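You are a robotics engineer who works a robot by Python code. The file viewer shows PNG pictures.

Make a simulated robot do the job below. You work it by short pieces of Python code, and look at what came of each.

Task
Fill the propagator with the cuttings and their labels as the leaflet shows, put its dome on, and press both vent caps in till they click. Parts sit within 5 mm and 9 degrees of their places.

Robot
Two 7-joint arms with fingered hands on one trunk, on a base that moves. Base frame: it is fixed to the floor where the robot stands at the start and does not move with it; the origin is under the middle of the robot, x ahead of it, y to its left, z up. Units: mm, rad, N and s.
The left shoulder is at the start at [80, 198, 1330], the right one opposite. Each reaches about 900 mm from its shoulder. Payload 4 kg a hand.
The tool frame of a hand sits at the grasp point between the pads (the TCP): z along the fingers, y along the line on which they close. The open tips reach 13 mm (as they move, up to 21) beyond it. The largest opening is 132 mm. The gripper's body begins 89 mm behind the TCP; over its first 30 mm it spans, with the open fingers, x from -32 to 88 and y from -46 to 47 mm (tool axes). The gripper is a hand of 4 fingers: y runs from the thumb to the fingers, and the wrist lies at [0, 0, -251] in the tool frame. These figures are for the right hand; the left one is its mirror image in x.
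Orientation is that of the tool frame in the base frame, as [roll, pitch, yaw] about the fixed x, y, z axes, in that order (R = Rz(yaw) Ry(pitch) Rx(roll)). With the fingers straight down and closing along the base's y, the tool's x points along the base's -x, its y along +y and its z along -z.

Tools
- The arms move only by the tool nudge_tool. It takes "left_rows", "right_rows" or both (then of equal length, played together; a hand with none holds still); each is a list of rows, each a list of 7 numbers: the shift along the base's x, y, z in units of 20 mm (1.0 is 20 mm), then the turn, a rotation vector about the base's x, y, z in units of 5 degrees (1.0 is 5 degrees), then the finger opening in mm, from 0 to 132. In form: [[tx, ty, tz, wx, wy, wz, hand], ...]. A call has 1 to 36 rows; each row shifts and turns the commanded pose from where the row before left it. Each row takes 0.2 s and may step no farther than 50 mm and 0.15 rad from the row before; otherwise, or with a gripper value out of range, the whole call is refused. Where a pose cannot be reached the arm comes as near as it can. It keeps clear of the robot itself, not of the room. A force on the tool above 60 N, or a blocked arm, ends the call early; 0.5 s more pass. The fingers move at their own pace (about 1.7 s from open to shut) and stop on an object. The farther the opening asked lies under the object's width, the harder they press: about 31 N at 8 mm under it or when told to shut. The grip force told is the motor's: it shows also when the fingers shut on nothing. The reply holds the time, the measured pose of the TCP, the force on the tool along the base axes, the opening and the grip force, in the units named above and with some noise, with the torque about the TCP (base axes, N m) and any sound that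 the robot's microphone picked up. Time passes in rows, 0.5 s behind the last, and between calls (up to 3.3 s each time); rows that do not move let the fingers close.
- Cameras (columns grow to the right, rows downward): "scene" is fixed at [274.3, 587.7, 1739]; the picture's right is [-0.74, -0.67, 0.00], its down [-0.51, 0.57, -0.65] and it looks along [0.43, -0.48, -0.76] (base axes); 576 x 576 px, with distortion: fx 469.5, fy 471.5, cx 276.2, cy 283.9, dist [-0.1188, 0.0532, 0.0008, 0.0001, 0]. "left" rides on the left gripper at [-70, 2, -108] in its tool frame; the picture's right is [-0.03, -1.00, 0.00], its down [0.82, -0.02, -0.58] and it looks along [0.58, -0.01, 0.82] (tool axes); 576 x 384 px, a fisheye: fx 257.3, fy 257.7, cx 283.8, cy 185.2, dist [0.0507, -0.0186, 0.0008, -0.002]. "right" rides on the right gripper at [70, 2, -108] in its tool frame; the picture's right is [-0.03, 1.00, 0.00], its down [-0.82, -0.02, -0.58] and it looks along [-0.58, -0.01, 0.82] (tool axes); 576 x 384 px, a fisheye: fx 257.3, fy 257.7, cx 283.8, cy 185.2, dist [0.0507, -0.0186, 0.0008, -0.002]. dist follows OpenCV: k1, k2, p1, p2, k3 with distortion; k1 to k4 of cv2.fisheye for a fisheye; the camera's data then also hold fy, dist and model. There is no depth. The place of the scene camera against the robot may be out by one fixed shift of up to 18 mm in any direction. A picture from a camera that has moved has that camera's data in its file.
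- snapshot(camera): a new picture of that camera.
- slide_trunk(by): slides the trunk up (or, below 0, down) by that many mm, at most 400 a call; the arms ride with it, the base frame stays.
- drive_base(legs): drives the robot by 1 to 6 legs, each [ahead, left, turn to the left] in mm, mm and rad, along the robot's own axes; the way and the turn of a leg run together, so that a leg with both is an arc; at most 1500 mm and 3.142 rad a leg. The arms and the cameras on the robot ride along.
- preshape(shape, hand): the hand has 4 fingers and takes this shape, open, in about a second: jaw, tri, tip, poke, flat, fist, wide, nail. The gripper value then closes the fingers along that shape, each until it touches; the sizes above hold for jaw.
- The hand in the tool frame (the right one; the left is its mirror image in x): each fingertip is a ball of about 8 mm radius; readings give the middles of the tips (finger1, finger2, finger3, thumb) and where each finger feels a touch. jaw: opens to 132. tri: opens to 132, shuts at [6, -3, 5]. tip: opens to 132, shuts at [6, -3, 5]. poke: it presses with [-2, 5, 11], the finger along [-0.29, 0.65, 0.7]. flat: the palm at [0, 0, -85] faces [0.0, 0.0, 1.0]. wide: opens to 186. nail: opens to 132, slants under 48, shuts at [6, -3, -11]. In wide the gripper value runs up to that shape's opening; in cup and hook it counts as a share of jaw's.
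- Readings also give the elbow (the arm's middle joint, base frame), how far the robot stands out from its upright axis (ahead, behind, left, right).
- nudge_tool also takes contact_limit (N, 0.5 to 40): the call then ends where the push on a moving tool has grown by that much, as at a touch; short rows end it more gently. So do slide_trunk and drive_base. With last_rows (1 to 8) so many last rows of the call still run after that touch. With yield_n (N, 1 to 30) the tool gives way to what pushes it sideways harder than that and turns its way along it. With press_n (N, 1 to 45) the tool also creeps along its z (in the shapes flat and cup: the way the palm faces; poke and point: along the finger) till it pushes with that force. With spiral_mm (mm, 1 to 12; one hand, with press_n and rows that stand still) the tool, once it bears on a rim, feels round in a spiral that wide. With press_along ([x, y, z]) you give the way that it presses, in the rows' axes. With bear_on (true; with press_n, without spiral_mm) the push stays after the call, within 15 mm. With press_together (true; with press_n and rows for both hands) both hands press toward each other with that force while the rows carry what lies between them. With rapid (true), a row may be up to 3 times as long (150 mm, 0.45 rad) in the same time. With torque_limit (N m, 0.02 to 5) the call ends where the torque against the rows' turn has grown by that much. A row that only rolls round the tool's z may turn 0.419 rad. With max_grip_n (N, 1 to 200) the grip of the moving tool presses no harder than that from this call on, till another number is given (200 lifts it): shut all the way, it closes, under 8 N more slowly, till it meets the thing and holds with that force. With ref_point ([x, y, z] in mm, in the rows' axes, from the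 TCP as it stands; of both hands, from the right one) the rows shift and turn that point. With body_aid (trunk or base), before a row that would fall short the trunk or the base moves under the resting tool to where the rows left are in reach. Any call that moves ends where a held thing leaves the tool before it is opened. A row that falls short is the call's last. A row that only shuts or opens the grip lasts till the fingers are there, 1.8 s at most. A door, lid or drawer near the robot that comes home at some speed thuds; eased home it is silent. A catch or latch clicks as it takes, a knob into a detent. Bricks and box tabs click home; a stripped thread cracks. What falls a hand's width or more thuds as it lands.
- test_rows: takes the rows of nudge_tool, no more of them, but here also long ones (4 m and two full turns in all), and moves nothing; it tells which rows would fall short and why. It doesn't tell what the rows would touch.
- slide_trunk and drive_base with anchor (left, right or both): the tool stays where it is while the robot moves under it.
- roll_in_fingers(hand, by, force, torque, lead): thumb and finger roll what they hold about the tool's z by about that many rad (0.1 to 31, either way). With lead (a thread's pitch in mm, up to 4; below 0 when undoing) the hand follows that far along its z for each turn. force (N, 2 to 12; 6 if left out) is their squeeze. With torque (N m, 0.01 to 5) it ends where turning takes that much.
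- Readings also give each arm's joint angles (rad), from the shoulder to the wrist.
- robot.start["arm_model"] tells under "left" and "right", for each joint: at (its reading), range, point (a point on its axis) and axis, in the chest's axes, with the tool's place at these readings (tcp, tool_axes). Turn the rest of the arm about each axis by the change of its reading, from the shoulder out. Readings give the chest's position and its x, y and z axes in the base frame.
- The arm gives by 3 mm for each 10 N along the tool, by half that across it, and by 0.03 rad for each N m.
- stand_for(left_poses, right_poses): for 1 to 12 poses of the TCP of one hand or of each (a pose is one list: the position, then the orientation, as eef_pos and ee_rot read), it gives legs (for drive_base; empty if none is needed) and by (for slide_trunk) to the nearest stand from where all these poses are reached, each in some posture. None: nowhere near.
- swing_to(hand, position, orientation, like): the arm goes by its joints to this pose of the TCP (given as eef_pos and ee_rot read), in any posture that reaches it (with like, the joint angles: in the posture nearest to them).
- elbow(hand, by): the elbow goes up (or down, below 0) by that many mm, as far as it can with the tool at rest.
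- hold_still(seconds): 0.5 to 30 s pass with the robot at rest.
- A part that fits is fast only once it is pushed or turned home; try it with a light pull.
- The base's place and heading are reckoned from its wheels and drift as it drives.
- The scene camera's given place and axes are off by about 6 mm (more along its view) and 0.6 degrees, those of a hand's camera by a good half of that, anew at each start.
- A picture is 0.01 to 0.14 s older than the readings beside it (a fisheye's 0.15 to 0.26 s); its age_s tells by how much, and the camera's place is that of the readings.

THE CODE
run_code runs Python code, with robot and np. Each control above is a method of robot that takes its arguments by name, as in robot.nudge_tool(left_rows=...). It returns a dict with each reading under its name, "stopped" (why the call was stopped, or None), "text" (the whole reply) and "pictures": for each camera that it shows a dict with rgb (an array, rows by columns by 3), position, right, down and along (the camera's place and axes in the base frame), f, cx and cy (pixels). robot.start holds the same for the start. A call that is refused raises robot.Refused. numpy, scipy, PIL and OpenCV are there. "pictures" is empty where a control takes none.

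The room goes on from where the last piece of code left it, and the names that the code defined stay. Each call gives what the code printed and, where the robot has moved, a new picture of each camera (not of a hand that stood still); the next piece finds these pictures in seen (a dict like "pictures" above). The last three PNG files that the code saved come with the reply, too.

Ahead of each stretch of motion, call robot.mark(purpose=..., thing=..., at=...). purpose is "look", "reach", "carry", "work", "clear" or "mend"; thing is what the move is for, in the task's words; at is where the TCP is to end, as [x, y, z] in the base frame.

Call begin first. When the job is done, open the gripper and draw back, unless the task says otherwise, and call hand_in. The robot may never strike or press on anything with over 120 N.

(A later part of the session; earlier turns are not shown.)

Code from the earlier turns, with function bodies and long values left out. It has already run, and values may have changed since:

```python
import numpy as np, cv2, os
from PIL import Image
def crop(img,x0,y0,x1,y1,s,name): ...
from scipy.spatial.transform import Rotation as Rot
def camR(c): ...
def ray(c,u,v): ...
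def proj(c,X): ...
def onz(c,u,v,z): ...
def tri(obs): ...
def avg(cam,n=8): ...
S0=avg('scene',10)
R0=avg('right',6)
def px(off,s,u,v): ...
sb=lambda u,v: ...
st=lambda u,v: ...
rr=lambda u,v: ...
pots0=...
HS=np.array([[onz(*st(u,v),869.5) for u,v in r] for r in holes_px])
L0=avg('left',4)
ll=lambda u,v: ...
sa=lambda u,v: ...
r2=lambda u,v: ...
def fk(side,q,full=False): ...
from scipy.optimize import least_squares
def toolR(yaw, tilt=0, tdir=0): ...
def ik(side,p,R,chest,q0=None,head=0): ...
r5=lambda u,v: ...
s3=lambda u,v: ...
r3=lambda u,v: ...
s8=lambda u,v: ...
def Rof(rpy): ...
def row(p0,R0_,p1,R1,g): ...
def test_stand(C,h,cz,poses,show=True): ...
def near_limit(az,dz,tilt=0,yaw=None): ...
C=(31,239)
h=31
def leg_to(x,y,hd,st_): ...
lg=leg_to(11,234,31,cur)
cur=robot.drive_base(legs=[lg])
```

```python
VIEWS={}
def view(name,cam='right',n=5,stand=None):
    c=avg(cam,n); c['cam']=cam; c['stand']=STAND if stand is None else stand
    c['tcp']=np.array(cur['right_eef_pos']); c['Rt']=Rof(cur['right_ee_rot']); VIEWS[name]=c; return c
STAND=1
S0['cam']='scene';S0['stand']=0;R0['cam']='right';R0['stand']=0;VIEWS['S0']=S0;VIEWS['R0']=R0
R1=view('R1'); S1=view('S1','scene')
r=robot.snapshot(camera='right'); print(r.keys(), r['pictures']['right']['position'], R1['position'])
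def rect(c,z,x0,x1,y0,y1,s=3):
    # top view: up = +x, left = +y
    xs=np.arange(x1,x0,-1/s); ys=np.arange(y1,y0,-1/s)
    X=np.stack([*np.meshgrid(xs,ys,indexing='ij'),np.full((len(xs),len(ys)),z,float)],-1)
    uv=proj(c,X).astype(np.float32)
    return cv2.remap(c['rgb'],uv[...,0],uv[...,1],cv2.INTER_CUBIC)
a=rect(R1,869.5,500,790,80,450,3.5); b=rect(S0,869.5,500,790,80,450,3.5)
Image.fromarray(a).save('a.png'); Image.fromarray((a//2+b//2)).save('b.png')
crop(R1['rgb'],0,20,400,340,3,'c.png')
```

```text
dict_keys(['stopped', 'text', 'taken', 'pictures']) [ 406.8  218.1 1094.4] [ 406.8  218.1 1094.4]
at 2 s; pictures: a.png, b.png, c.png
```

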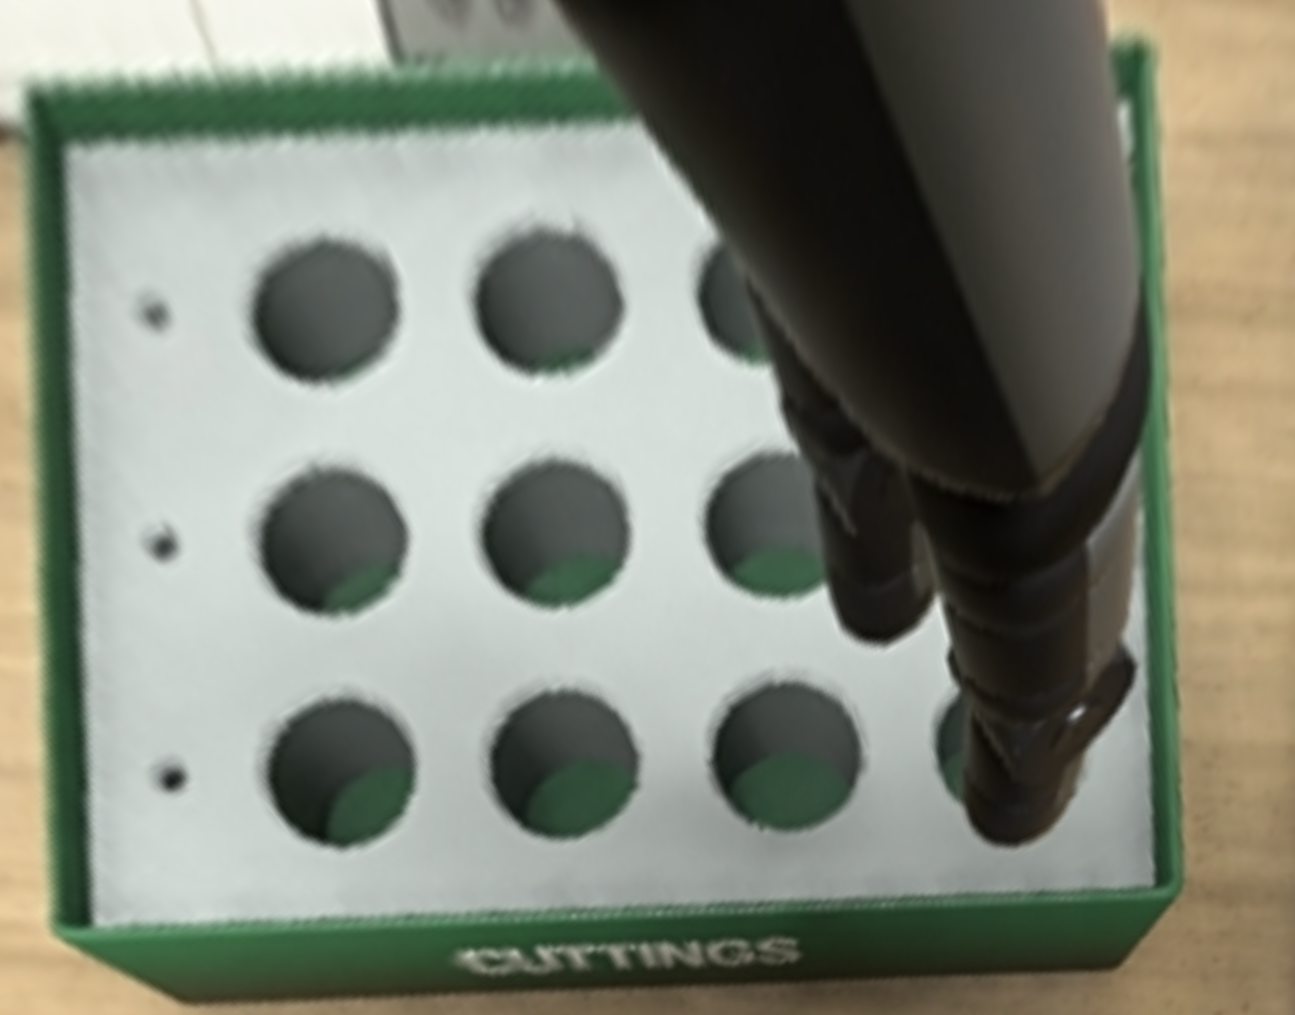

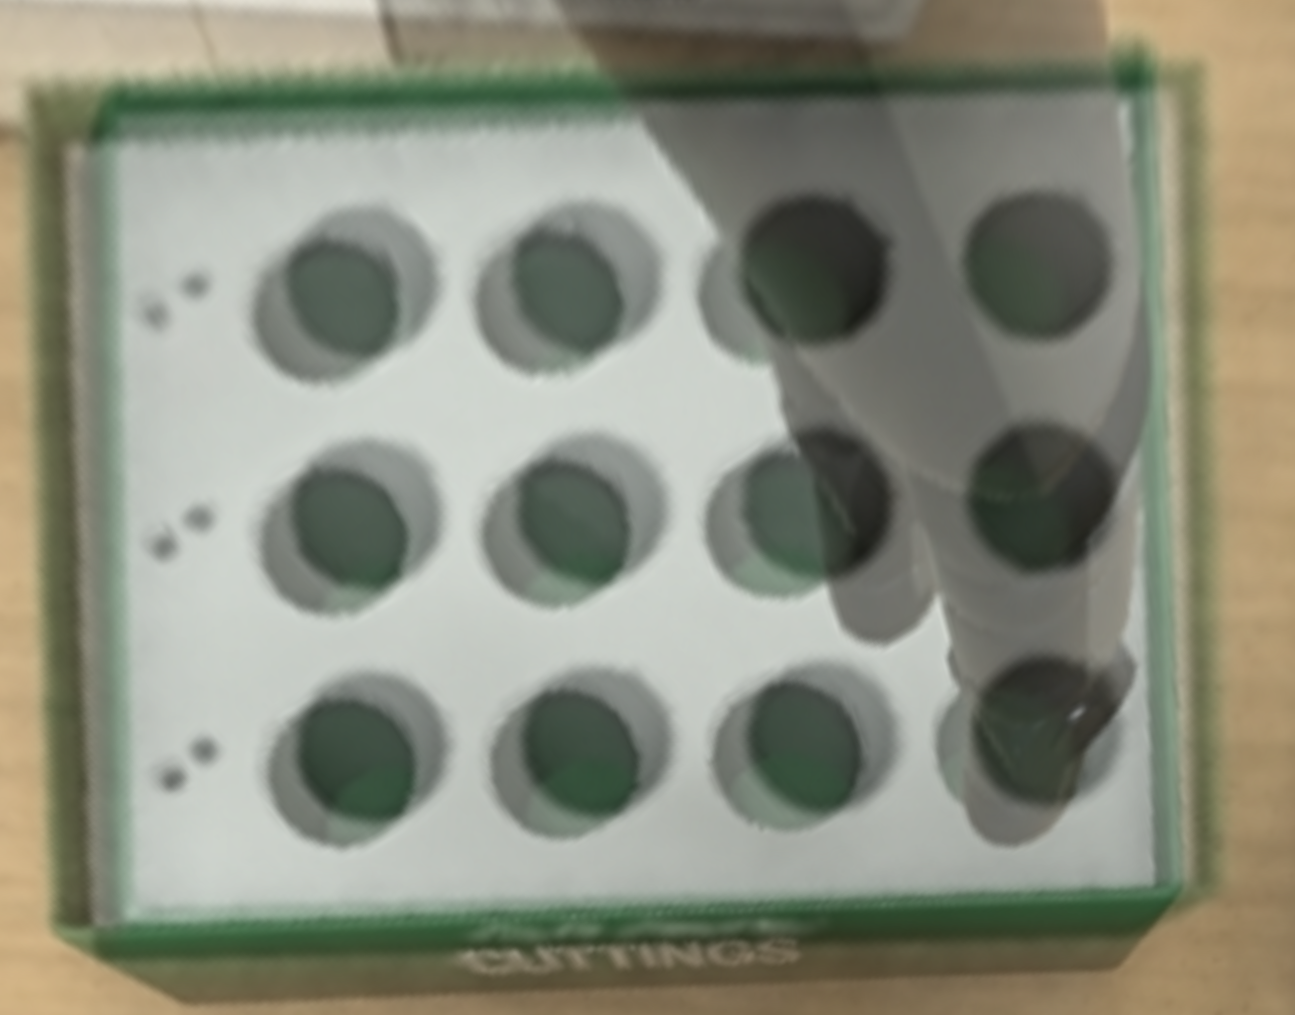

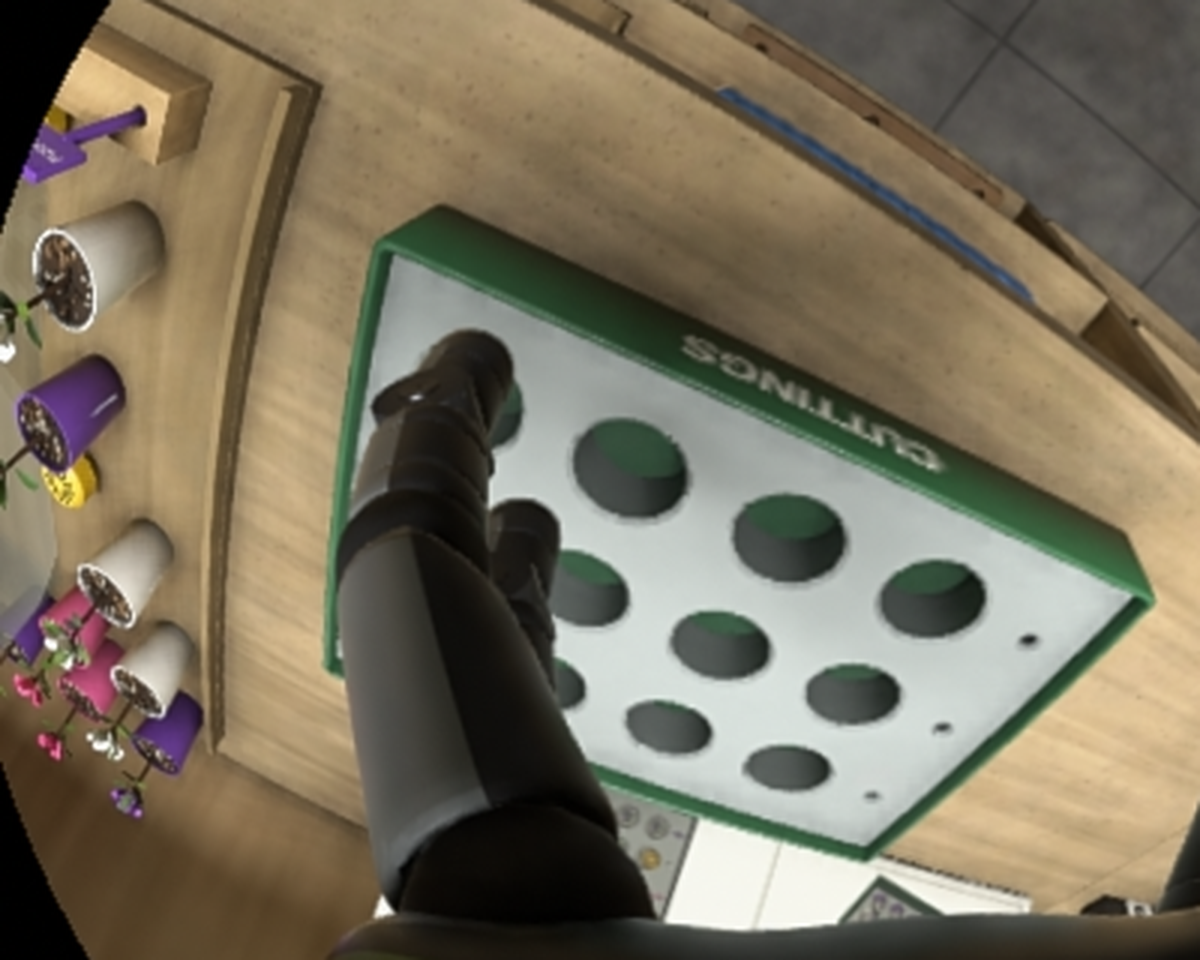

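```python
from scipy.interpolate import CubicSpline
from scipy.spatial.transform import Slerp
def pose(side='right'): return np.array(cur[side+'_eef_pos']),Rof(cur[side+'_ee_rot'])
CMD={'right':None,'left':None}
def start_pose(side='right'):
    return CMD[side] if CMD[side] is not None else pose(side)
def plan(pts,R1=None,g=None,g0=None,v=36,rad=30,side='right',rw=(0,1),gw=(0,1),nmin=2,w=0.13):
    """rounded polyline through pts, eased; turn over the share rw of the way, fingers over gw"""
    p0,Ra=start_pose(side); R1=Ra if R1 is None else R1
    P=[p0]+[np.array(p,float) for p in pts]; D=[P[0]]
    for i in range(1,len(P)-1):
        a,b=P[i-1]-P[i],P[i+1]-P[i]; la,lb=np.linalg.norm(a),np.linalg.norm(b)
        ra=rad[i-1] if hasattr(rad,'__len__') else rad
        A=P[i]+a/la*min(ra,la*(0.9 if i==1 else .5)); B=P[i]+b/lb*min(ra,lb*(0.9 if i==len(P)-2 else .5))
        for t in np.linspace(0,1,15): D.append((1-t)**2*A+2*t*(1-t)*P[i]+t*t*B)
    D.append(P[-1]); D=np.array(D); s=np.r_[0,np.cumsum(np.linalg.norm(np.diff(D,axis=0),axis=1))]; L=s[-1]
    rv=Rot.from_matrix(R1@Ra.T).as_rotvec(); ang=np.linalg.norm(rv)
    n=max(nmin,int(np.ceil(L/v))+2)
    while True:
        wts=np.minimum(1,np.minimum(np.arange(1,n+1),np.arange(n,0,-1))/3.); u=np.r_[0,np.cumsum(wts)]/wts.sum()
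        fr=np.clip((u-rw[0])/(rw[1]-rw[0]),0,1)
        if np.diff(fr).max()*ang<=w: break
        n+=1
    Q=np.stack([np.interp(u*L,s,D[:,k]) for k in range(3)],1) if L>1e-6 else np.tile(p0,(n+1,1))
    g0=GR[side] if g0 is None else g0; g=g0 if g is None else g
    fg=np.clip((u-gw[0])/(gw[1]-gw[0]),0,1)
    rows=[[*((Q[i+1]-Q[i])/20).tolist(),*(rv*(fr[i+1]-fr[i])/np.radians(5)).tolist(),float(g0+(g-g0)*fg[i+1])] for i in range(n)]
    return rows,(P[-1],R1,g)
GR={'right':132.,'left':132.}
def brief(r,side='right'):
    p,R=pose(side)
    print('t',r['time_s'],'stop:',r['stopped'],'pos',r[side+'_eef_pos'],'rot',r[side+'_ee_rot'],'F',r[side+'_contact_force'],'T',r[side+'_ft_torque'],'gap',r[side+'_finger_gap'],'grip',r[side+'_grip_force'])
    print('  tips',r[side+'_fingertips'],'q',r[side+'_joint angles'],'chest',r['chest position'])
    known=('time_s','left_','right_eef','right_ee_rot','right_contact_force:','right_ft_torque','right_finger_gap','right_grip_force','right_shape','right_fingertips','right_joint','right_elbow','trunk travel','robot x','stands out','chest')
    for l in r['text'].split('\n'):
        if not l.startswith(known): print('  >',l)
def run(rows,end,test=True,left=None,**kw):
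    global cur
    a=dict(right_rows=rows)
    if left is not None: a['left_rows']=left
    if test:
        t=robot.test_rows(**a)['text']
        if 'fall short' in t: print('NOT RUN:',t); raise RuntimeError('short')
    cur=robot.nudge_tool(**a,**kw)
    GR['right']=end[2]
    CMD['right']=None if (cur['stopped'] or 'press_n' in kw or 'yield_n' in kw) else (np.array(end[0],float),end[1])
    brief(cur); return cur
def go(pts,R1=None,g=None,kw={},**k):
    rows,end=plan(pts,R1,g,**k); return run(rows,end,**kw)
r1=lambda u,v:(R1,*px((0,20),3,u,v))
print(onz(*r1(140,116),871),onz(*r1(66,279),894))
lp=onz(*r1(140,116),871)
robot.mark(purpose='reach',thing='purple label',at=[float(lp[0]),float(lp[1]),930])
go([[555,150,985],[lp[0],lp[1],972]],toolR(86),40,rad=90)
```

```text
[531.   -3.4 871. ] [595.5 -16.5 894. ]
NOT RUN: right hand would fall short: row 1, 2, 3, 4, 5, 6, 7, 8, 9, 10 (row 1: the arm would meet the robot's body; short by 9.0 mm and 0.035 rad; another posture of the arm reaches the last pose; with body_aid the robot looks for a place from which the rows are in reach)
right fingertips at the last pose, as now bent (base frame): [[455.0, -17.0, 968.0], [457.0, 19.0, 968.0], [605.0, 8.0, 967.0], [602.0, -28.0, 967.0]]
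Traceback (most recent call last):
  File "code15", line 55, in <module>
    go([[555,150,985],[lp[0],lp[1],972]],toolR(86),40,rad=90)
    ~~^^^^^^^^^^^^^^^^^^^^^^^^^^^^^^^^^^^^^^^^^^^^^^^^^^^^^^^
  File "code15", line 50, in go
    rows,end=plan(pts,R1,g,**k); return run(rows,end,**kw)
                                        ~~~^^^^^^^^^^^^^^^
  File "code15", line 44, in run
    if 'fall short' in t: print('NOT RUN:',t); raise RuntimeError('short')
                                               ^^^^^^^^^^^^^^^^^^^^^^^^^^^
RuntimeError: short
at 2 s; pictures: scene
```

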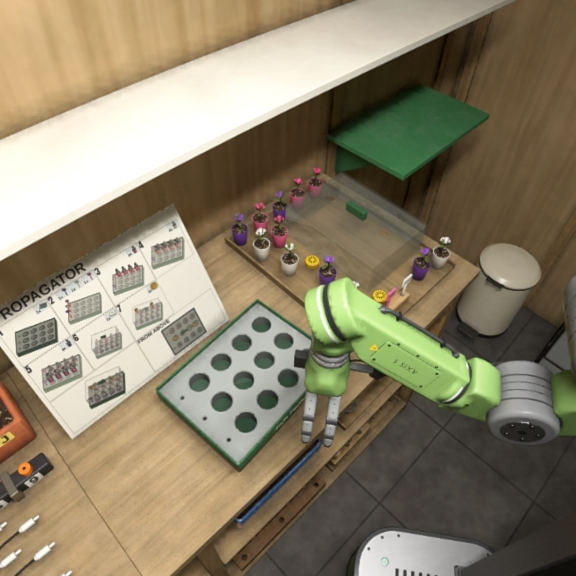

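```python
for pts in ([[560,240,985],[lp[0],lp[1],972]],[[590,240,985],[lp[0],lp[1],972]],[[580,270,985],[570,100,980],[lp[0],lp[1],972]]):
    rows,end=plan(pts,toolR(86),40,rad=90); print(len(rows),robot.test_rows(right_rows=rows)['text'].split('\n')[0])
```

```text
11 right hand would fall short: row 1, 2, 3, 4, 5, 6, 7, 8, 9, 10, 11 (row 1: the arm would meet the robot's body; short by 6.0 mm and 0.017 rad; another posture of the arm reaches the last pose; with body_aid the robot looks for a place from which the rows are in reach)
12 right hand would fall short: row 1, 2, 3, 4, 5, 6, 7, 8, 9, 10, 11, 12 (row 1: the arm would meet the robot's body; short by 6.0 mm and 0.017 rad; another posture of the arm reaches the last pose; with body_aid the robot looks for a place from which the rows are in reach)
12 every row is in reach
at 2 s; pictures: scene
```

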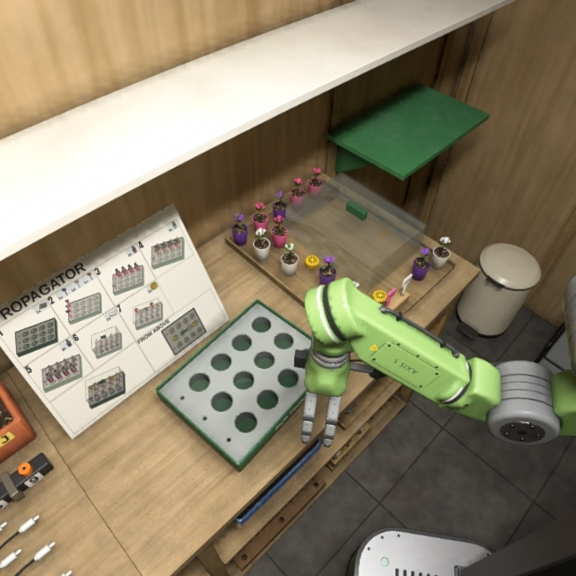

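```python
go([[565,268,985],[562,100,980],[lp[0],lp[1],972]],toolR(86),40,rad=90)
R2=view('R2'); crop(R2['rgb'],140,40,440,320,4,'a.png')
```

```text
t 5.3 stop: None pos [532.9, -4.4, 971.9] rot [3.137, 0.002, -1.638] F [0.2, 0.3, -0.4] T [0.05, 0.0, -0.01] gap 33.4 grip 0.1
  tips [[18.7, 19.9, 2.9], [-17.0, 20.0, 2.7], [-18.2, -16.9, 2.0], [18.4, -20.8, 2.6]] q [0.89, -0.545, 1.593, 0.949, 2.026, 2.663, -1.374] chest [9.3, 236.5, 1326.5]
  > right joints allow a turn about the tool's z of: [4.538, -1.571]
at 5 s; pictures: scene, right, a.png
```

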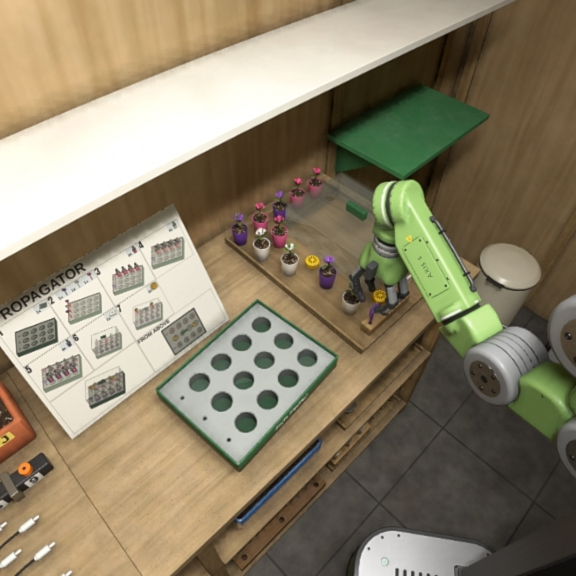

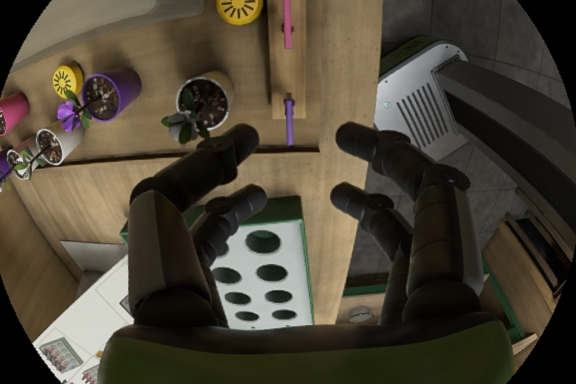

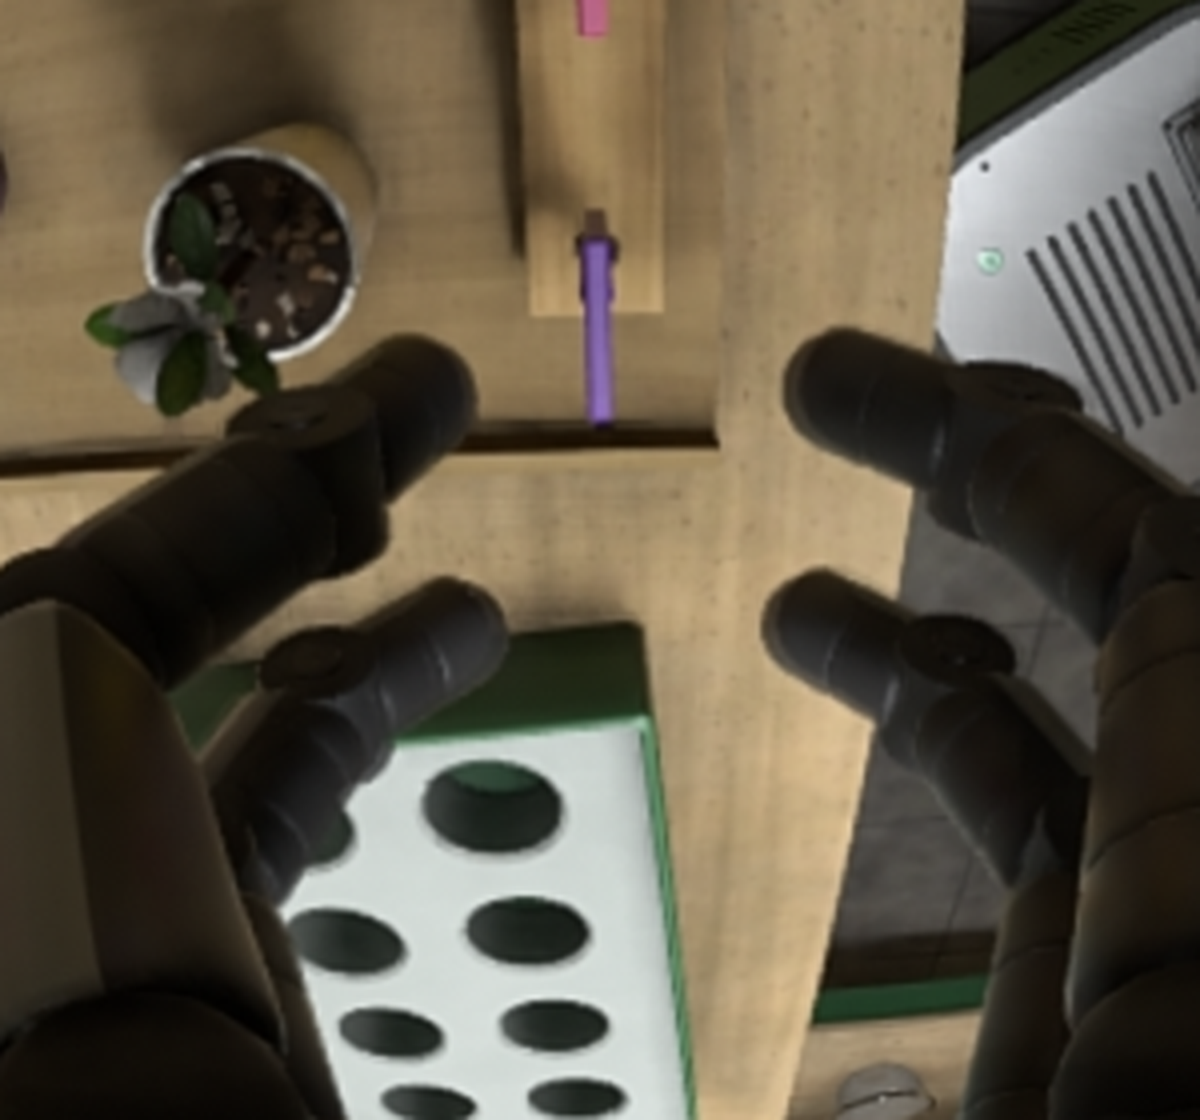

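```python
from scipy.ndimage import map_coordinates
S2=view('S2','scene')
def circ(c,X,r,pol=-1,arc=None,dr=4,it=3,chan=None):
    """fit a circle on the plane z=X[2]; pol=-1: dark inside"""
    g=c['rgb'].astype(float).mean(2) if chan is None else chan(c['rgb'].astype(float)); X=np.array(X,float)
    for k in range(it):
        th=np.linspace(0,2*np.pi,72,endpoint=False) if arc is None else np.radians(np.linspace(arc[0],arc[1],60))
        rs=r+np.linspace(-dr,dr,41)
        Pp=X+np.stack([np.outer(np.cos(th),rs),np.outer(np.sin(th),rs),np.zeros((len(th),len(rs)))],-1)
        uv=proj(c,Pp); I=map_coordinates(g,[uv[...,1],uv[...,0]],order=3)
        G=-pol*np.gradient(I,axis=1); j=G.argmax(1); w=G.max(1); E=Pp[np.arange(len(th)),j,:2]; ok=(w>0.35*np.median(w))&(j>0)&(j<40)
        s=least_squares(lambda p:np.linalg.norm(E[ok]-p[:2],axis=1)-p[2],[X[0],X[1],r],loss='soft_l1',f_scale=0.3)
        X[:2]=s.x[:2]; r=s.x[2]; dr=max(2,dr*0.7)
    return X,r,np.median(np.abs(s.fun))
def blob(c,X,R=7):
    g=c['rgb'].astype(float).mean(2); X=np.array(X,float)
    for k in range(4):
        a=np.linspace(-R,R,43); Pp=X+np.stack([*np.meshgrid(a,a,indexing='ij'),np.zeros((43,43))],-1)
        uv=proj(c,Pp); I=map_coordinates(g,[uv[...,1],uv[...,0]],order=3); bg=np.percentile(I,75); w=np.clip(bg-I-0.3*(bg-I.min()),0,None)
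        X=(Pp*w[...,None]).sum((0,1))/w.sum()
    return X
OBS={}
def addobs(v,name,X=None,uv=None,s=0.4): OBS[(v,name)]=(np.array(proj(VIEWS[v],X) if uv is None else uv,float),s)
LH=np.array([[708.8,394.1,869.5],[642.2,393.,869.5],[575.7,391.7,869.5]])
for i in range(3):
    for j in range(4):
        X,r,e=circ(S0,HS[i,j],21.5); addobs('S0',f'h{i}{j}',X,s=0.2); print('S0',i,j,X,round(r,1),round(e,2))
    X=blob(S0,LH[i]); addobs('S0',f'l{i}',X,s=0.2); print(X)
for i,j in [(0,0),(0,1),(1,0),(1,1),(2,0),(2,1),(2,2)]:
    X,r,e=circ(R1,HS[i,j]+[-8,10,0],21); addobs('R1',f'h{i}{j}',X,s=0.3); print('R1',i,j,X,round(r,1),round(e,2))
for i in range(3):
    X=blob(R1,LH[i]+[-8,11,0]); addobs('R1',f'l{i}',X,s=0.3); print(X)
Image.fromarray(rect(R2,869.5,500,790,80,450,3)).save('a.png')
Image.fromarray(rect(R0,869.5,500,790,80,450,3)).save('b.png')
# finger outline in the tool's y-z plane
def toolrect(c,x,s=6):
    ys=np.arange(-90,90,1/s); zs=np.arange(-100,30,1/s)
    Z,Y=np.meshgrid(zs,ys,indexing='ij'); X=np.stack([np.full_like(Y,x),Y,Z],-1)@c['Rt'].T+c['tcp']
    uv=proj(c,X).astype(np.float32); im=cv2.remap(c['rgb'],uv[...,0],uv[...,1],cv2.INTER_CUBIC)
    im=(255*(im/255.)**0.6).astype(np.uint8)
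    for y in range(-80,90,20): cv2.line(im,((y+90)*s,0),((y+90)*s,2000),(255,255,0),1); cv2.putText(im,str(y),((y+90)*s,15),0,0.5,(255,0,0),1)
    for z in range(-80,30,20): cv2.line(im,(0,(z+100)*s),(2000,(z+100)*s),(255,255,0),1); cv2.putText(im,str(z),(0,(z+100)*s),0,0.5,(255,0,0),1)
    return im
Image.fromarray(toolrect(R2,18)).save('c.png')
```

```text
S0 0 0 [709.6 346.6 869.5] 21.6 0.18
S0 0 1 [711.1 282.6 869.5] 21.5 0.19
S0 0 2 [712.9 218.  869.5] 21.4 0.2
S0 0 3 [714.4 153.4 869.5] 21.4 0.29
[708.5 394.3 869.5]
S0 1 0 [643.1 345.4 869.5] 21.5 0.18
S0 1 1 [644.9 281.  869.5] 21.4 0.2
S0 1 2 [646.1 216.6 869.5] 21.4 0.2
S0 1 3 [648.  152.3 869.5] 21.3 0.19
[642.  393.2 869.5]
S0 2 0 [576.6 344.  869.5] 21.6 0.15
S0 2 1 [578.3 279.6 869.5] 21.5 0.12
S0 2 2 [579.5 215.1 869.5] 21.6 0.1
S0 2 3 [581.3 150.9 869.5] 21.4 0.19
[575.6 391.7 869.5]
R1 0 0 [701.1 357.2 869.5] 20.6 0.26
R1 0 1 [703.4 293.3 869.5] 21.0 0.2
R1 1 0 [635.2 354.9 869.5] 21.1 0.22
R1 1 1 [637.7 291.2 869.5] 21.1 0.21
R1 2 0 [569.3 352.6 869.5] 21.1 0.2
R1 2 1 [571.7 288.9 869.5] 21.2 0.2
R1 2 2 [573.8 225.2 869.5] 21.3 0.2
[700.  405.8 869.5]
[633.8 403.3 869.5]
[567.4 400.8 869.5]
at 5 s; pictures: a.png, b.png, c.png
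```

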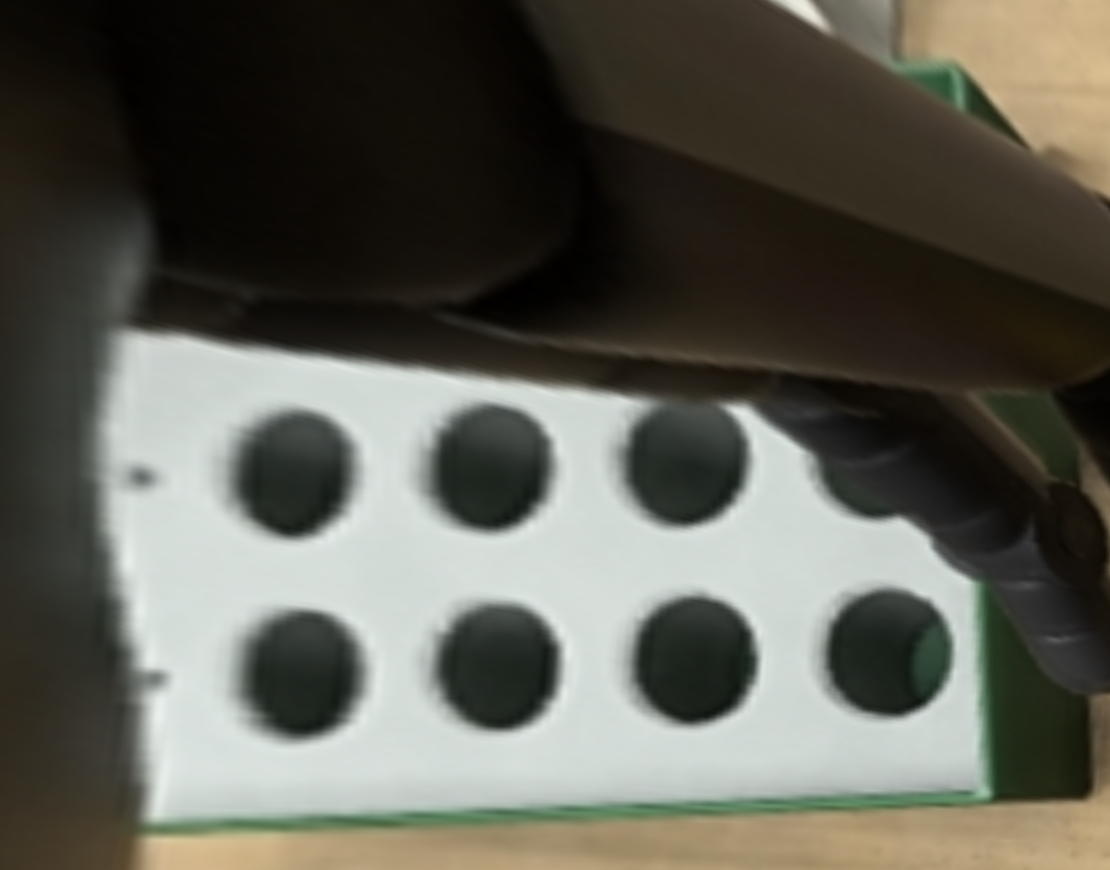

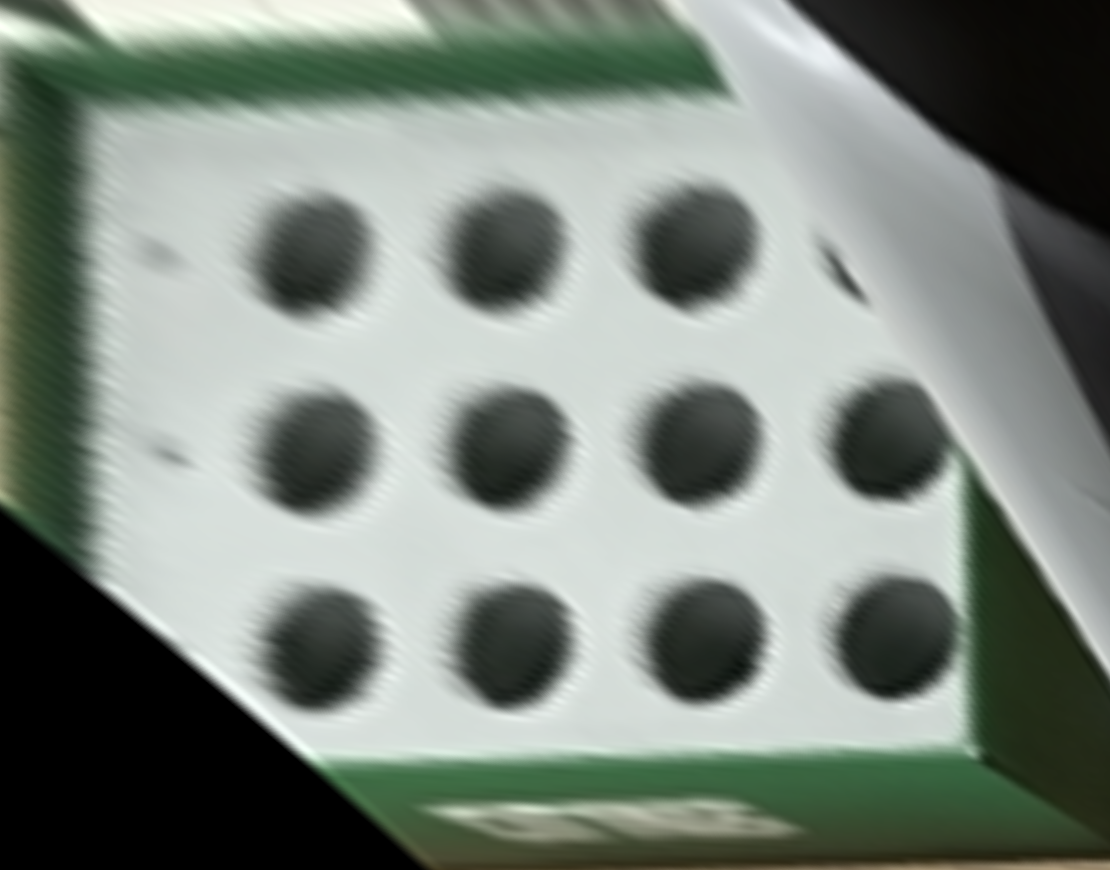

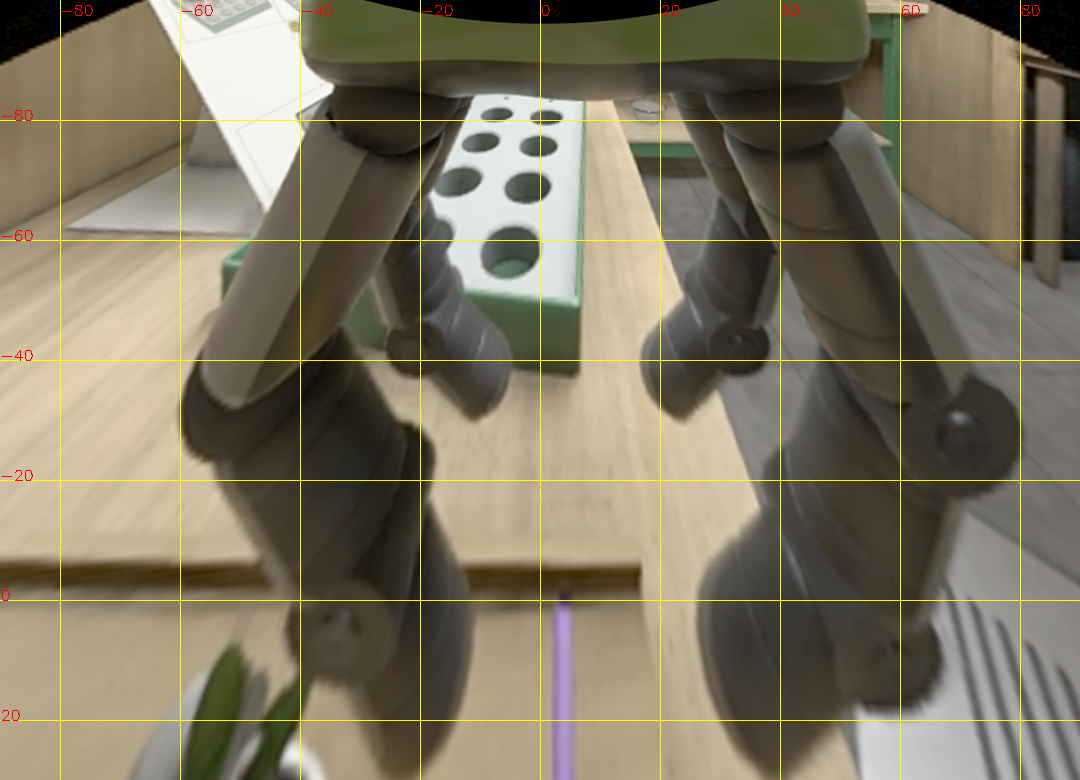

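```python
cur=robot.hold_still(seconds=0.5); brief(cur)
R2=view('R2'); R2['tips']=np.array(cur['right_fingertips']); R0['tips']=np.array(robot.start['right_fingertips']); R1['tips']=R0['tips']
R0['tcp']=np.array(robot.start['right_eef_pos']); R0['Rt']=Rof(robot.start['right_ee_rot'])
def show(c,box,s,name,pts=(),curves=(),gamma=1.0):
    x0,y0,x1,y1=box; im=np.array(Image.fromarray(c['rgb'][y0:y1,x0:x1]).resize(((x1-x0)*s,(y1-y0)*s),Image.BICUBIC))
    im=(255*(im/255.)**gamma).astype(np.uint8); f=lambda uv:(np.asarray(uv)-[x0,y0]+.5)*s-.5
    for p in pts:
        u=f(proj(c,p)); cv2.drawMarker(im,(int(round(u[0])),int(round(u[1]))),(255,0,0),cv2.MARKER_CROSS,12,1)
    for cu in curves:
        u=f(proj(c,cu)); cv2.polylines(im,[np.round(u*16).astype(np.int32)],False,(0,255,255),1,cv2.LINE_AA,4)
    Image.fromarray(im).save(name)
def ring(X,r,n=(0,0,1)):
    n=np.array(n,float); n/=np.linalg.norm(n); a=np.cross(n,[1,0,0.01]); a/=np.linalg.norm(a); b=np.cross(n,a); t=np.linspace(0,2*np.pi,49)
    return np.array(X)+r*(np.outer(np.cos(t),a)+np.outer(np.sin(t),b))
def tipsW(c): return c['tips']@c['Rt'].T+c['tcp']
for c,nm,box,s in ((R2,'a.png',(200,90,390,240),7),(R0,'b.png',(110,100,480,240),4)):
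    T=tipsW(c); show(c,box,s,nm,T,[ring(t,8,t-c['position']) for t in T],0.6)
for c in (R0,R1,R2): print((c['position']-c['tcp'])@c['Rt'],(c['Rt'].T@camR(c)).round(3).tolist())
```

```text
t 5.9 stop: None pos [531.7, -4.1, 971.1] rot [3.137, 0.002, -1.64] F [-0.1, -0.2, 0.2] T [-0.01, 0.03, 0.01] gap 39.7 grip 0.0
  tips [[17.8, 27.0, 4.8], [-17.7, 26.6, 5.0], [-18.1, -28.1, 5.4], [17.9, -28.2, 5.0]] q [0.89, -0.548, 1.593, 0.951, 2.026, 2.663, -1.372] chest [9.2, 236.4, 1326.5]
  > right_mean force: [0.43, -0.14, -0.12]
[  70.4    3.4 -107.6] [[-0.025, -0.818, -0.575], [1.0, -0.019, -0.016], [0.002, -0.576, 0.818]]
[  69.7    2.4 -107.5] [[-0.025, -0.817, -0.576], [1.0, -0.02, -0.015], [0.0, -0.576, 0.817]]
[  70.6    1.2 -108.5] [[-0.025, -0.816, -0.577], [1.0, -0.019, -0.016], [0.002, -0.577, 0.816]]
at 6 s; pictures: scene, right, a.png, b.png
```

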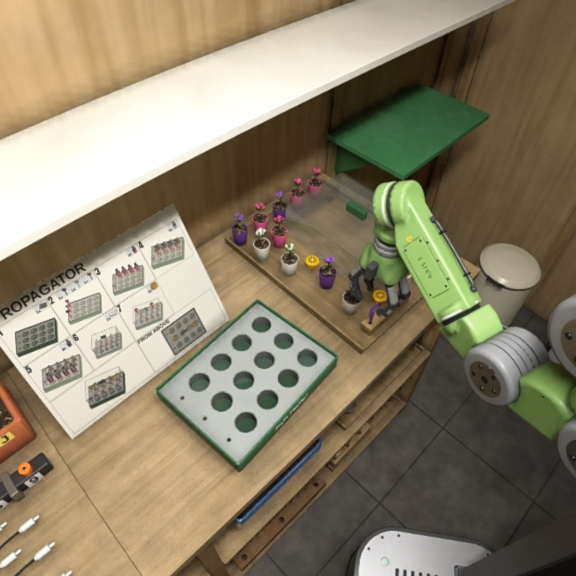

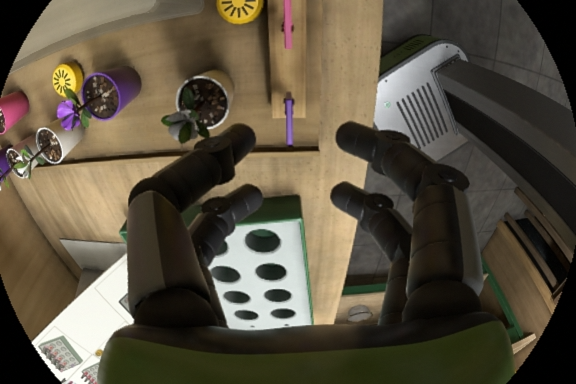

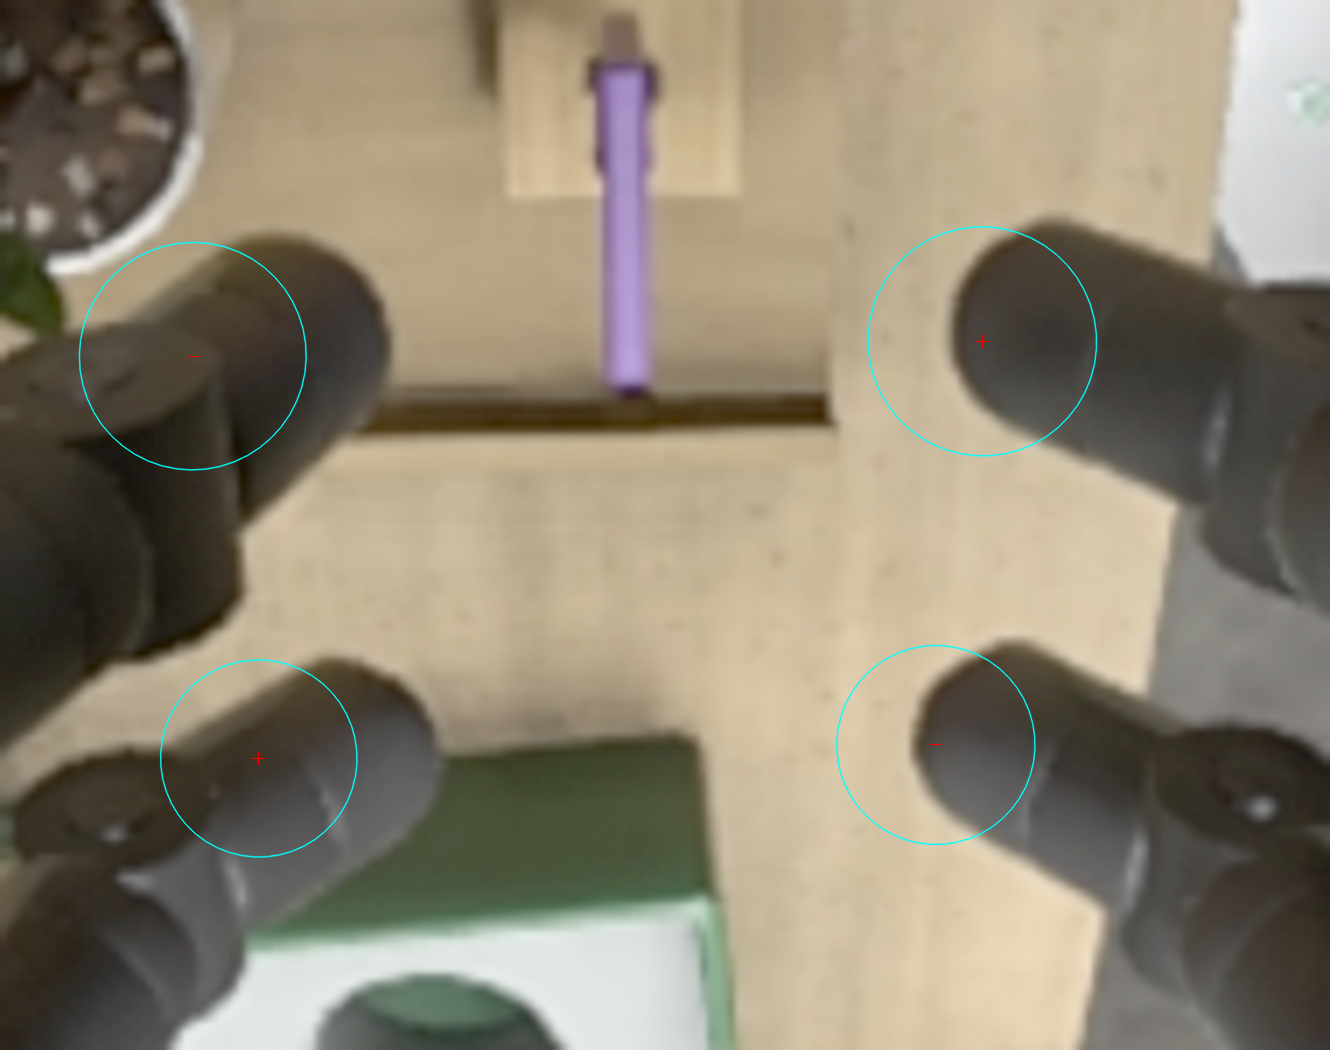

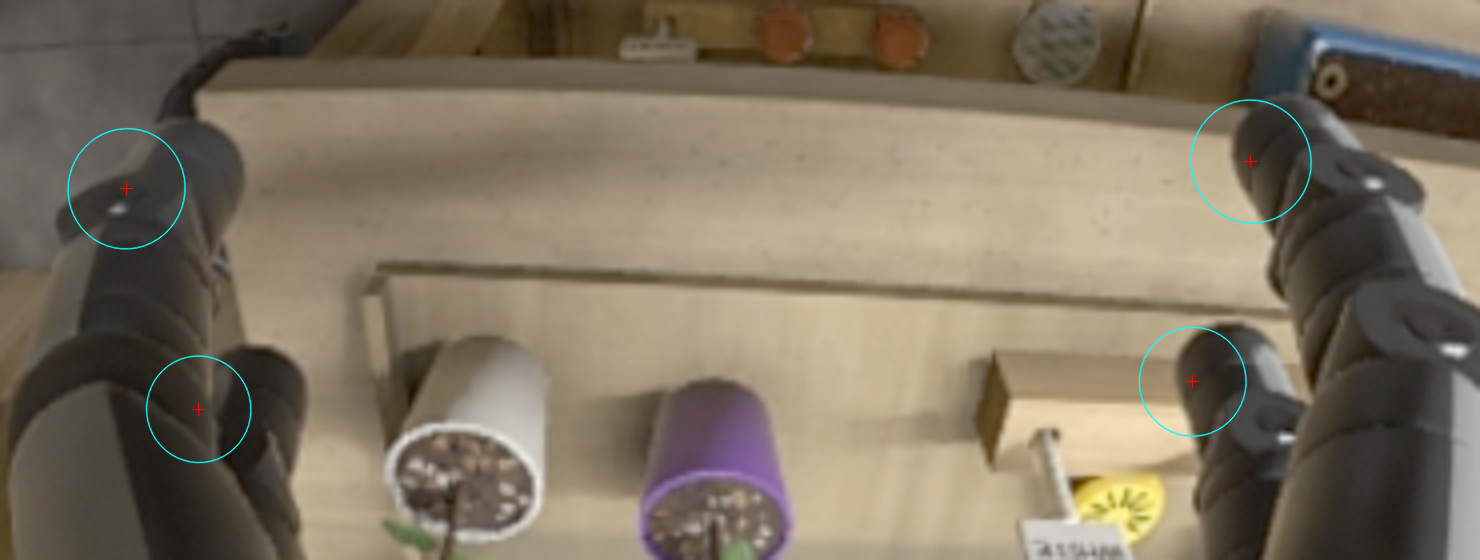

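```python
MP=np.array([70.2,2.3,-107.9]); MR=np.array([[-0.025,-0.817,-0.576],[1.0,-0.0193,-0.0157],[0.0013,-0.5763,0.817]]); U_,_,V_=np.linalg.svd(MR); MR=U_@V_
def tcp_of(c):
    Rt=camR(c)@MR.T; return c['position']-Rt@MP,Rt
TIPOBS=[]
def tipobs(v,off,s,pts,tips,sg=0.8):
    for p,t in zip(pts,tips): TIPOBS.append((np.array(t,float),np.array(px(off,s,*p)),sg))
tipobs('R2',(200,90),7,[(1066,333),(1014,740),(343,755),(276,347)],[[18,27.2,5],[-18,27.2,5],[-18,-28,5],[18,-28,5]])
tipobs('R0',(110,100),4,[(1292,156),(1229,378),(254,398),(186,178)],[[18,73.8,5],[-18,73.8,5],[-18,-73.9,5],[18,-73.9,5]],1.2)
for i,j in [(1,0),(1,1),(2,0),(2,1),(2,2),(2,3)]:
    X,r,e=circ(R2,HS[i,j]+[-11,10,0],20.5); addobs('R2',f'h{i}{j}',X,s=0.3); print('R2',i,j,X,round(r,1),round(e,2))
for i,j in [(0,0),(0,1),(0,2),(1,0),(1,1),(1,2),(2,0),(2,1),(2,2),(2,3)]:
    X,r,e=circ(R0,HS[i,j]+[-3,0,0],20.3); addobs('R0',f'h{i}{j}',X,s=0.4); print('R0',i,j,X,round(r,1),round(e,2))
for k,(u,v) in pots0.items(): addobs('S0',k,uv=sb(u,v)[1:],s=0.4)
addobs('R0','purpD',uv=r5(597,405)[1:],s=0.5); addobs('R0','whiteD',uv=r5(280,353)[1:],s=0.5)
addobs('R1','whiteC',uv=r1(66,279)[1:],s=0.7); addobs('R1','whiteB',uv=r1(107,596)[1:],s=0.7); addobs('R1','whiteA',uv=r1(139,692)[1:],s=0.7)
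addobs('R1','lbP',uv=r1(140,116)[1:],s=0.7); addobs('S0','lbP',uv=sb(777,840)[1:],s=0.6)
addobs('S0','lbW',uv=sb(935,698)[1:],s=0.6); addobs('R0','lbW',uv=r5(1010,295)[1:],s=0.6)
addobs('S0','capN',uv=sb(823,702)[1:],s=0.5); addobs('S0','capF',uv=sb(487,528)[1:],s=0.5)
CAL=dict(sp=np.zeros(3),sr=np.zeros(3),hp=np.zeros(3),hr=np.zeros(3),st={})
def corr(c,cal=None,vd=None):
    cal=CAL if cal is None else cal; d=dict(c); R=camR(c); p=np.array(c['position'],float)
    if c['cam']=='scene':
        p=p+cal['sp']; R=Rot.from_rotvec(cal['sr']).as_matrix()@R
    else:
        p=p+R@cal['hp']; R=R@Rot.from_rotvec(cal['hr']).as_matrix()
        if vd is not None: p=p+vd[:3]; R=Rot.from_rotvec(vd[3:]).as_matrix()@R
        s=cal['st'].get(c['stand'])
        if s is not None:
            Z=Rot.from_euler('z',s[2]).as_matrix(); o=np.array([650,100,0.]); p=Z@(p-o)+o+[s[0],s[1],0]; R=Z@R
    d['position']=p; d['right'],d['down'],d['along']=R.T; return d
LM={}
def ba(verbose=True):
    names=sorted({n for v,n in OBS if sum(1 for a,b in OBS if b==n)>=2}); vs=sorted({v for v,n in OBS}); hv=[v for v in vs if VIEWS[v]['cam']!='scene']
    sts=sorted({VIEWS[v]['stand'] for v in hv}-{STAND})
    X0=[tri([(corr(VIEWS[v]),*OBS[(v,m)][0]) for v,m in OBS if m==n])[0] for n in names]
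    nom=dict(R0); nom['position']=MP; nom['right'],nom['down'],nom['along']=MR.T; nom['stand']=None
    by={v:[(names.index(n),*OBS[(a,n)]) for a,n in OBS if a==v and n in names] for v in vs}; by={v:b for v,b in by.items() if b}
    by={v:(np.array([x[0] for x in b]),np.array([x[1] for x in b]),np.array([x[2] for x in b])) for v,b in by.items()}
    hz=[i for i,n in enumerate(names) if n[0]=='h' and n[1].isdigit() or (n[0]=='l' and n[1].isdigit())]; pz=[i for i,n in enumerate(names) if n in pots0]
    def unpack(x):
        cal=dict(sp=x[0:3],sr=x[3:6]/1000,hp=x[6:9],hr=x[9:12]/1000,st={s:x[12+3*i:15+3*i]*[1,1,1e-3] for i,s in enumerate(sts)}); k=12+3*len(sts)
        vd={v:x[k+6*i:k+6*i+6]*[1,1,1,1e-3,1e-3,1e-3] for i,v in enumerate(hv)}; k+=6*len(hv)
        return cal,vd,x[k:].reshape(-1,3)
    def f(x,rep=False):
        cal,vd,X=unpack(x); r=[x[0:3]/12,x[3:6]/10,x[6:9]/4,x[9:12]/6]+[x[12+3*i:15+3*i]/15 for i in range(len(sts))]
        r+=[vd[v]/[.4,.4,.4,.001,.001,.001] for v in hv]
        for v,(ix,uv,s) in by.items():
            e=proj(corr(VIEWS[v],cal,vd.get(v)),X[ix])-uv; r.append((e/s[:,None]).ravel())
            if rep: print(v,'rms %.2f'%np.sqrt((e**2).mean()),[(names[i],e_.round(1).tolist()) for i,e_ in zip(ix,e) if np.abs(e_).max()>1.2])
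        e=proj(corr(nom,cal),np.array([t[0] for t in TIPOBS]))-np.array([t[1] for t in TIPOBS]); r.append((e/np.array([t[2] for t in TIPOBS])[:,None]).ravel())
        if rep: print('tips',e.round(1).tolist())
        r.append((X[hz,2]-X[hz,2].mean())/0.3)
        if len(pz)>1: r.append((X[pz,2]-X[pz,2].mean())/0.4)
        return np.concatenate(r)
    x0=np.r_[CAL['sp'],CAL['sr']*1000,CAL['hp'],CAL['hr']*1000,np.zeros(3*len(sts)+6*len(hv)),np.ravel(X0)]
    s=least_squares(f,x0,loss='soft_l1',f_scale=2); cal,vd,X=unpack(s.x); CAL.update(cal); LM.clear(); LM.update(zip(names,X))
    if verbose:
        f(s.x,True); sd=np.sqrt(np.diag(np.linalg.inv(s.jac.T@s.jac)))
        print('cal',s.x[:12+3*len(sts)],'\n sd',sd[:12+3*len(sts)]); print({n:x.round(1).tolist() for n,x in LM.items()})
ba()
show(R2,(40,0,340,190),4,'a.png',gamma=0.7)
```

```text
R2 1 0 [633.  347.2 869.5] 20.6 0.41
R2 1 1 [635.4 283.5 869.5] 20.5 0.39
R2 2 0 [567.1 344.6 869.5] 20.4 0.4
R2 2 1 [569.3 281.1 869.5] 20.7 0.19
R2 2 2 [571.4 216.8 869.5] 20.8 0.29
R2 2 3 [573.4 152.9 869.5] 21.1 0.21
R0 0 0 [706.2 345.5 869.5] 19.3 0.8
R0 0 1 [706.7 281.3 869.5] 19.6 0.84
R0 0 2 [708.6 217.6 869.5] 20.0 0.95
R0 1 0 [638.5 346.2 869.5] 20.0 0.57
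R0 1 1 [640.9 280.4 869.5] 19.9 0.93
R0 1 2 [642.4 216.5 869.5] 20.2 0.78
R0 2 0 [573.4 343.  869.5] 20.1 0.91
R0 2 1 [575.5 279.  869.5] 19.6 0.72
R0 2 2 [576.5 214.7 869.5] 20.1 0.75
R0 2 3 [577.6 150.9 869.5] 20.2 0.7
R0 rms 0.17 []
R1 rms 0.18 []
R2 rms 0.07 []
S0 rms 0.11 []
tips [[-0.4, 0.1], [-0.1, 0.1], [-1.2, -0.1], [0.8, 0.2], [0.8, 0.5], [0.8, -0.9], [-0.3, -0.8], [-0.0, 0.1]]
cal [-4.8 -0.6  3.1  2.1  1.2 11.5 -6.9  1.1 -1.7  2.8 -2.4  0.9  2.3  8.6 11.8] 
 sd [4.9 4.1 4.9 4.5 5.3 3.3 0.4 0.4 0.6 2.5 2.1 2.3 1.7 2.2 2.8]
{'h00': [708.3, 351.7, 868.1], 'h01': [710.6, 287.3, 868.1], 'h02': [712.9, 222.9, 868.2], 'h10': [641.5, 349.8, 868.1], 'h11': [644.0, 285.2, 868.2], 'h12': [645.9, 220.7, 868.2], 'h20': [575.0, 347.5, 868.1], 'h21': [577.3, 283.0, 868.2], 'h22': [579.3, 218.4, 868.2], 'h23': [581.4, 154.2, 868.2], 'l0': [706.5, 400.0, 868.3], 'l1': [639.9, 398.0, 868.3], 'l2': [573.1, 395.8, 868.3], 'lbP': [533.8, -10.5, 873.3], 'lbW': [525.8, -131.8, 870.7], 'purpD': [536.5, -230.6, 893.2], 'whiteA': [877.0, -10.4, 893.2], 'whiteB': [789.8, -20.4, 893.3], 'whiteC': [602.0, -28.4, 893.2], 'whiteD': [520.0, -299.5, 893.2]}
at 6 s; pictures: a.png
```

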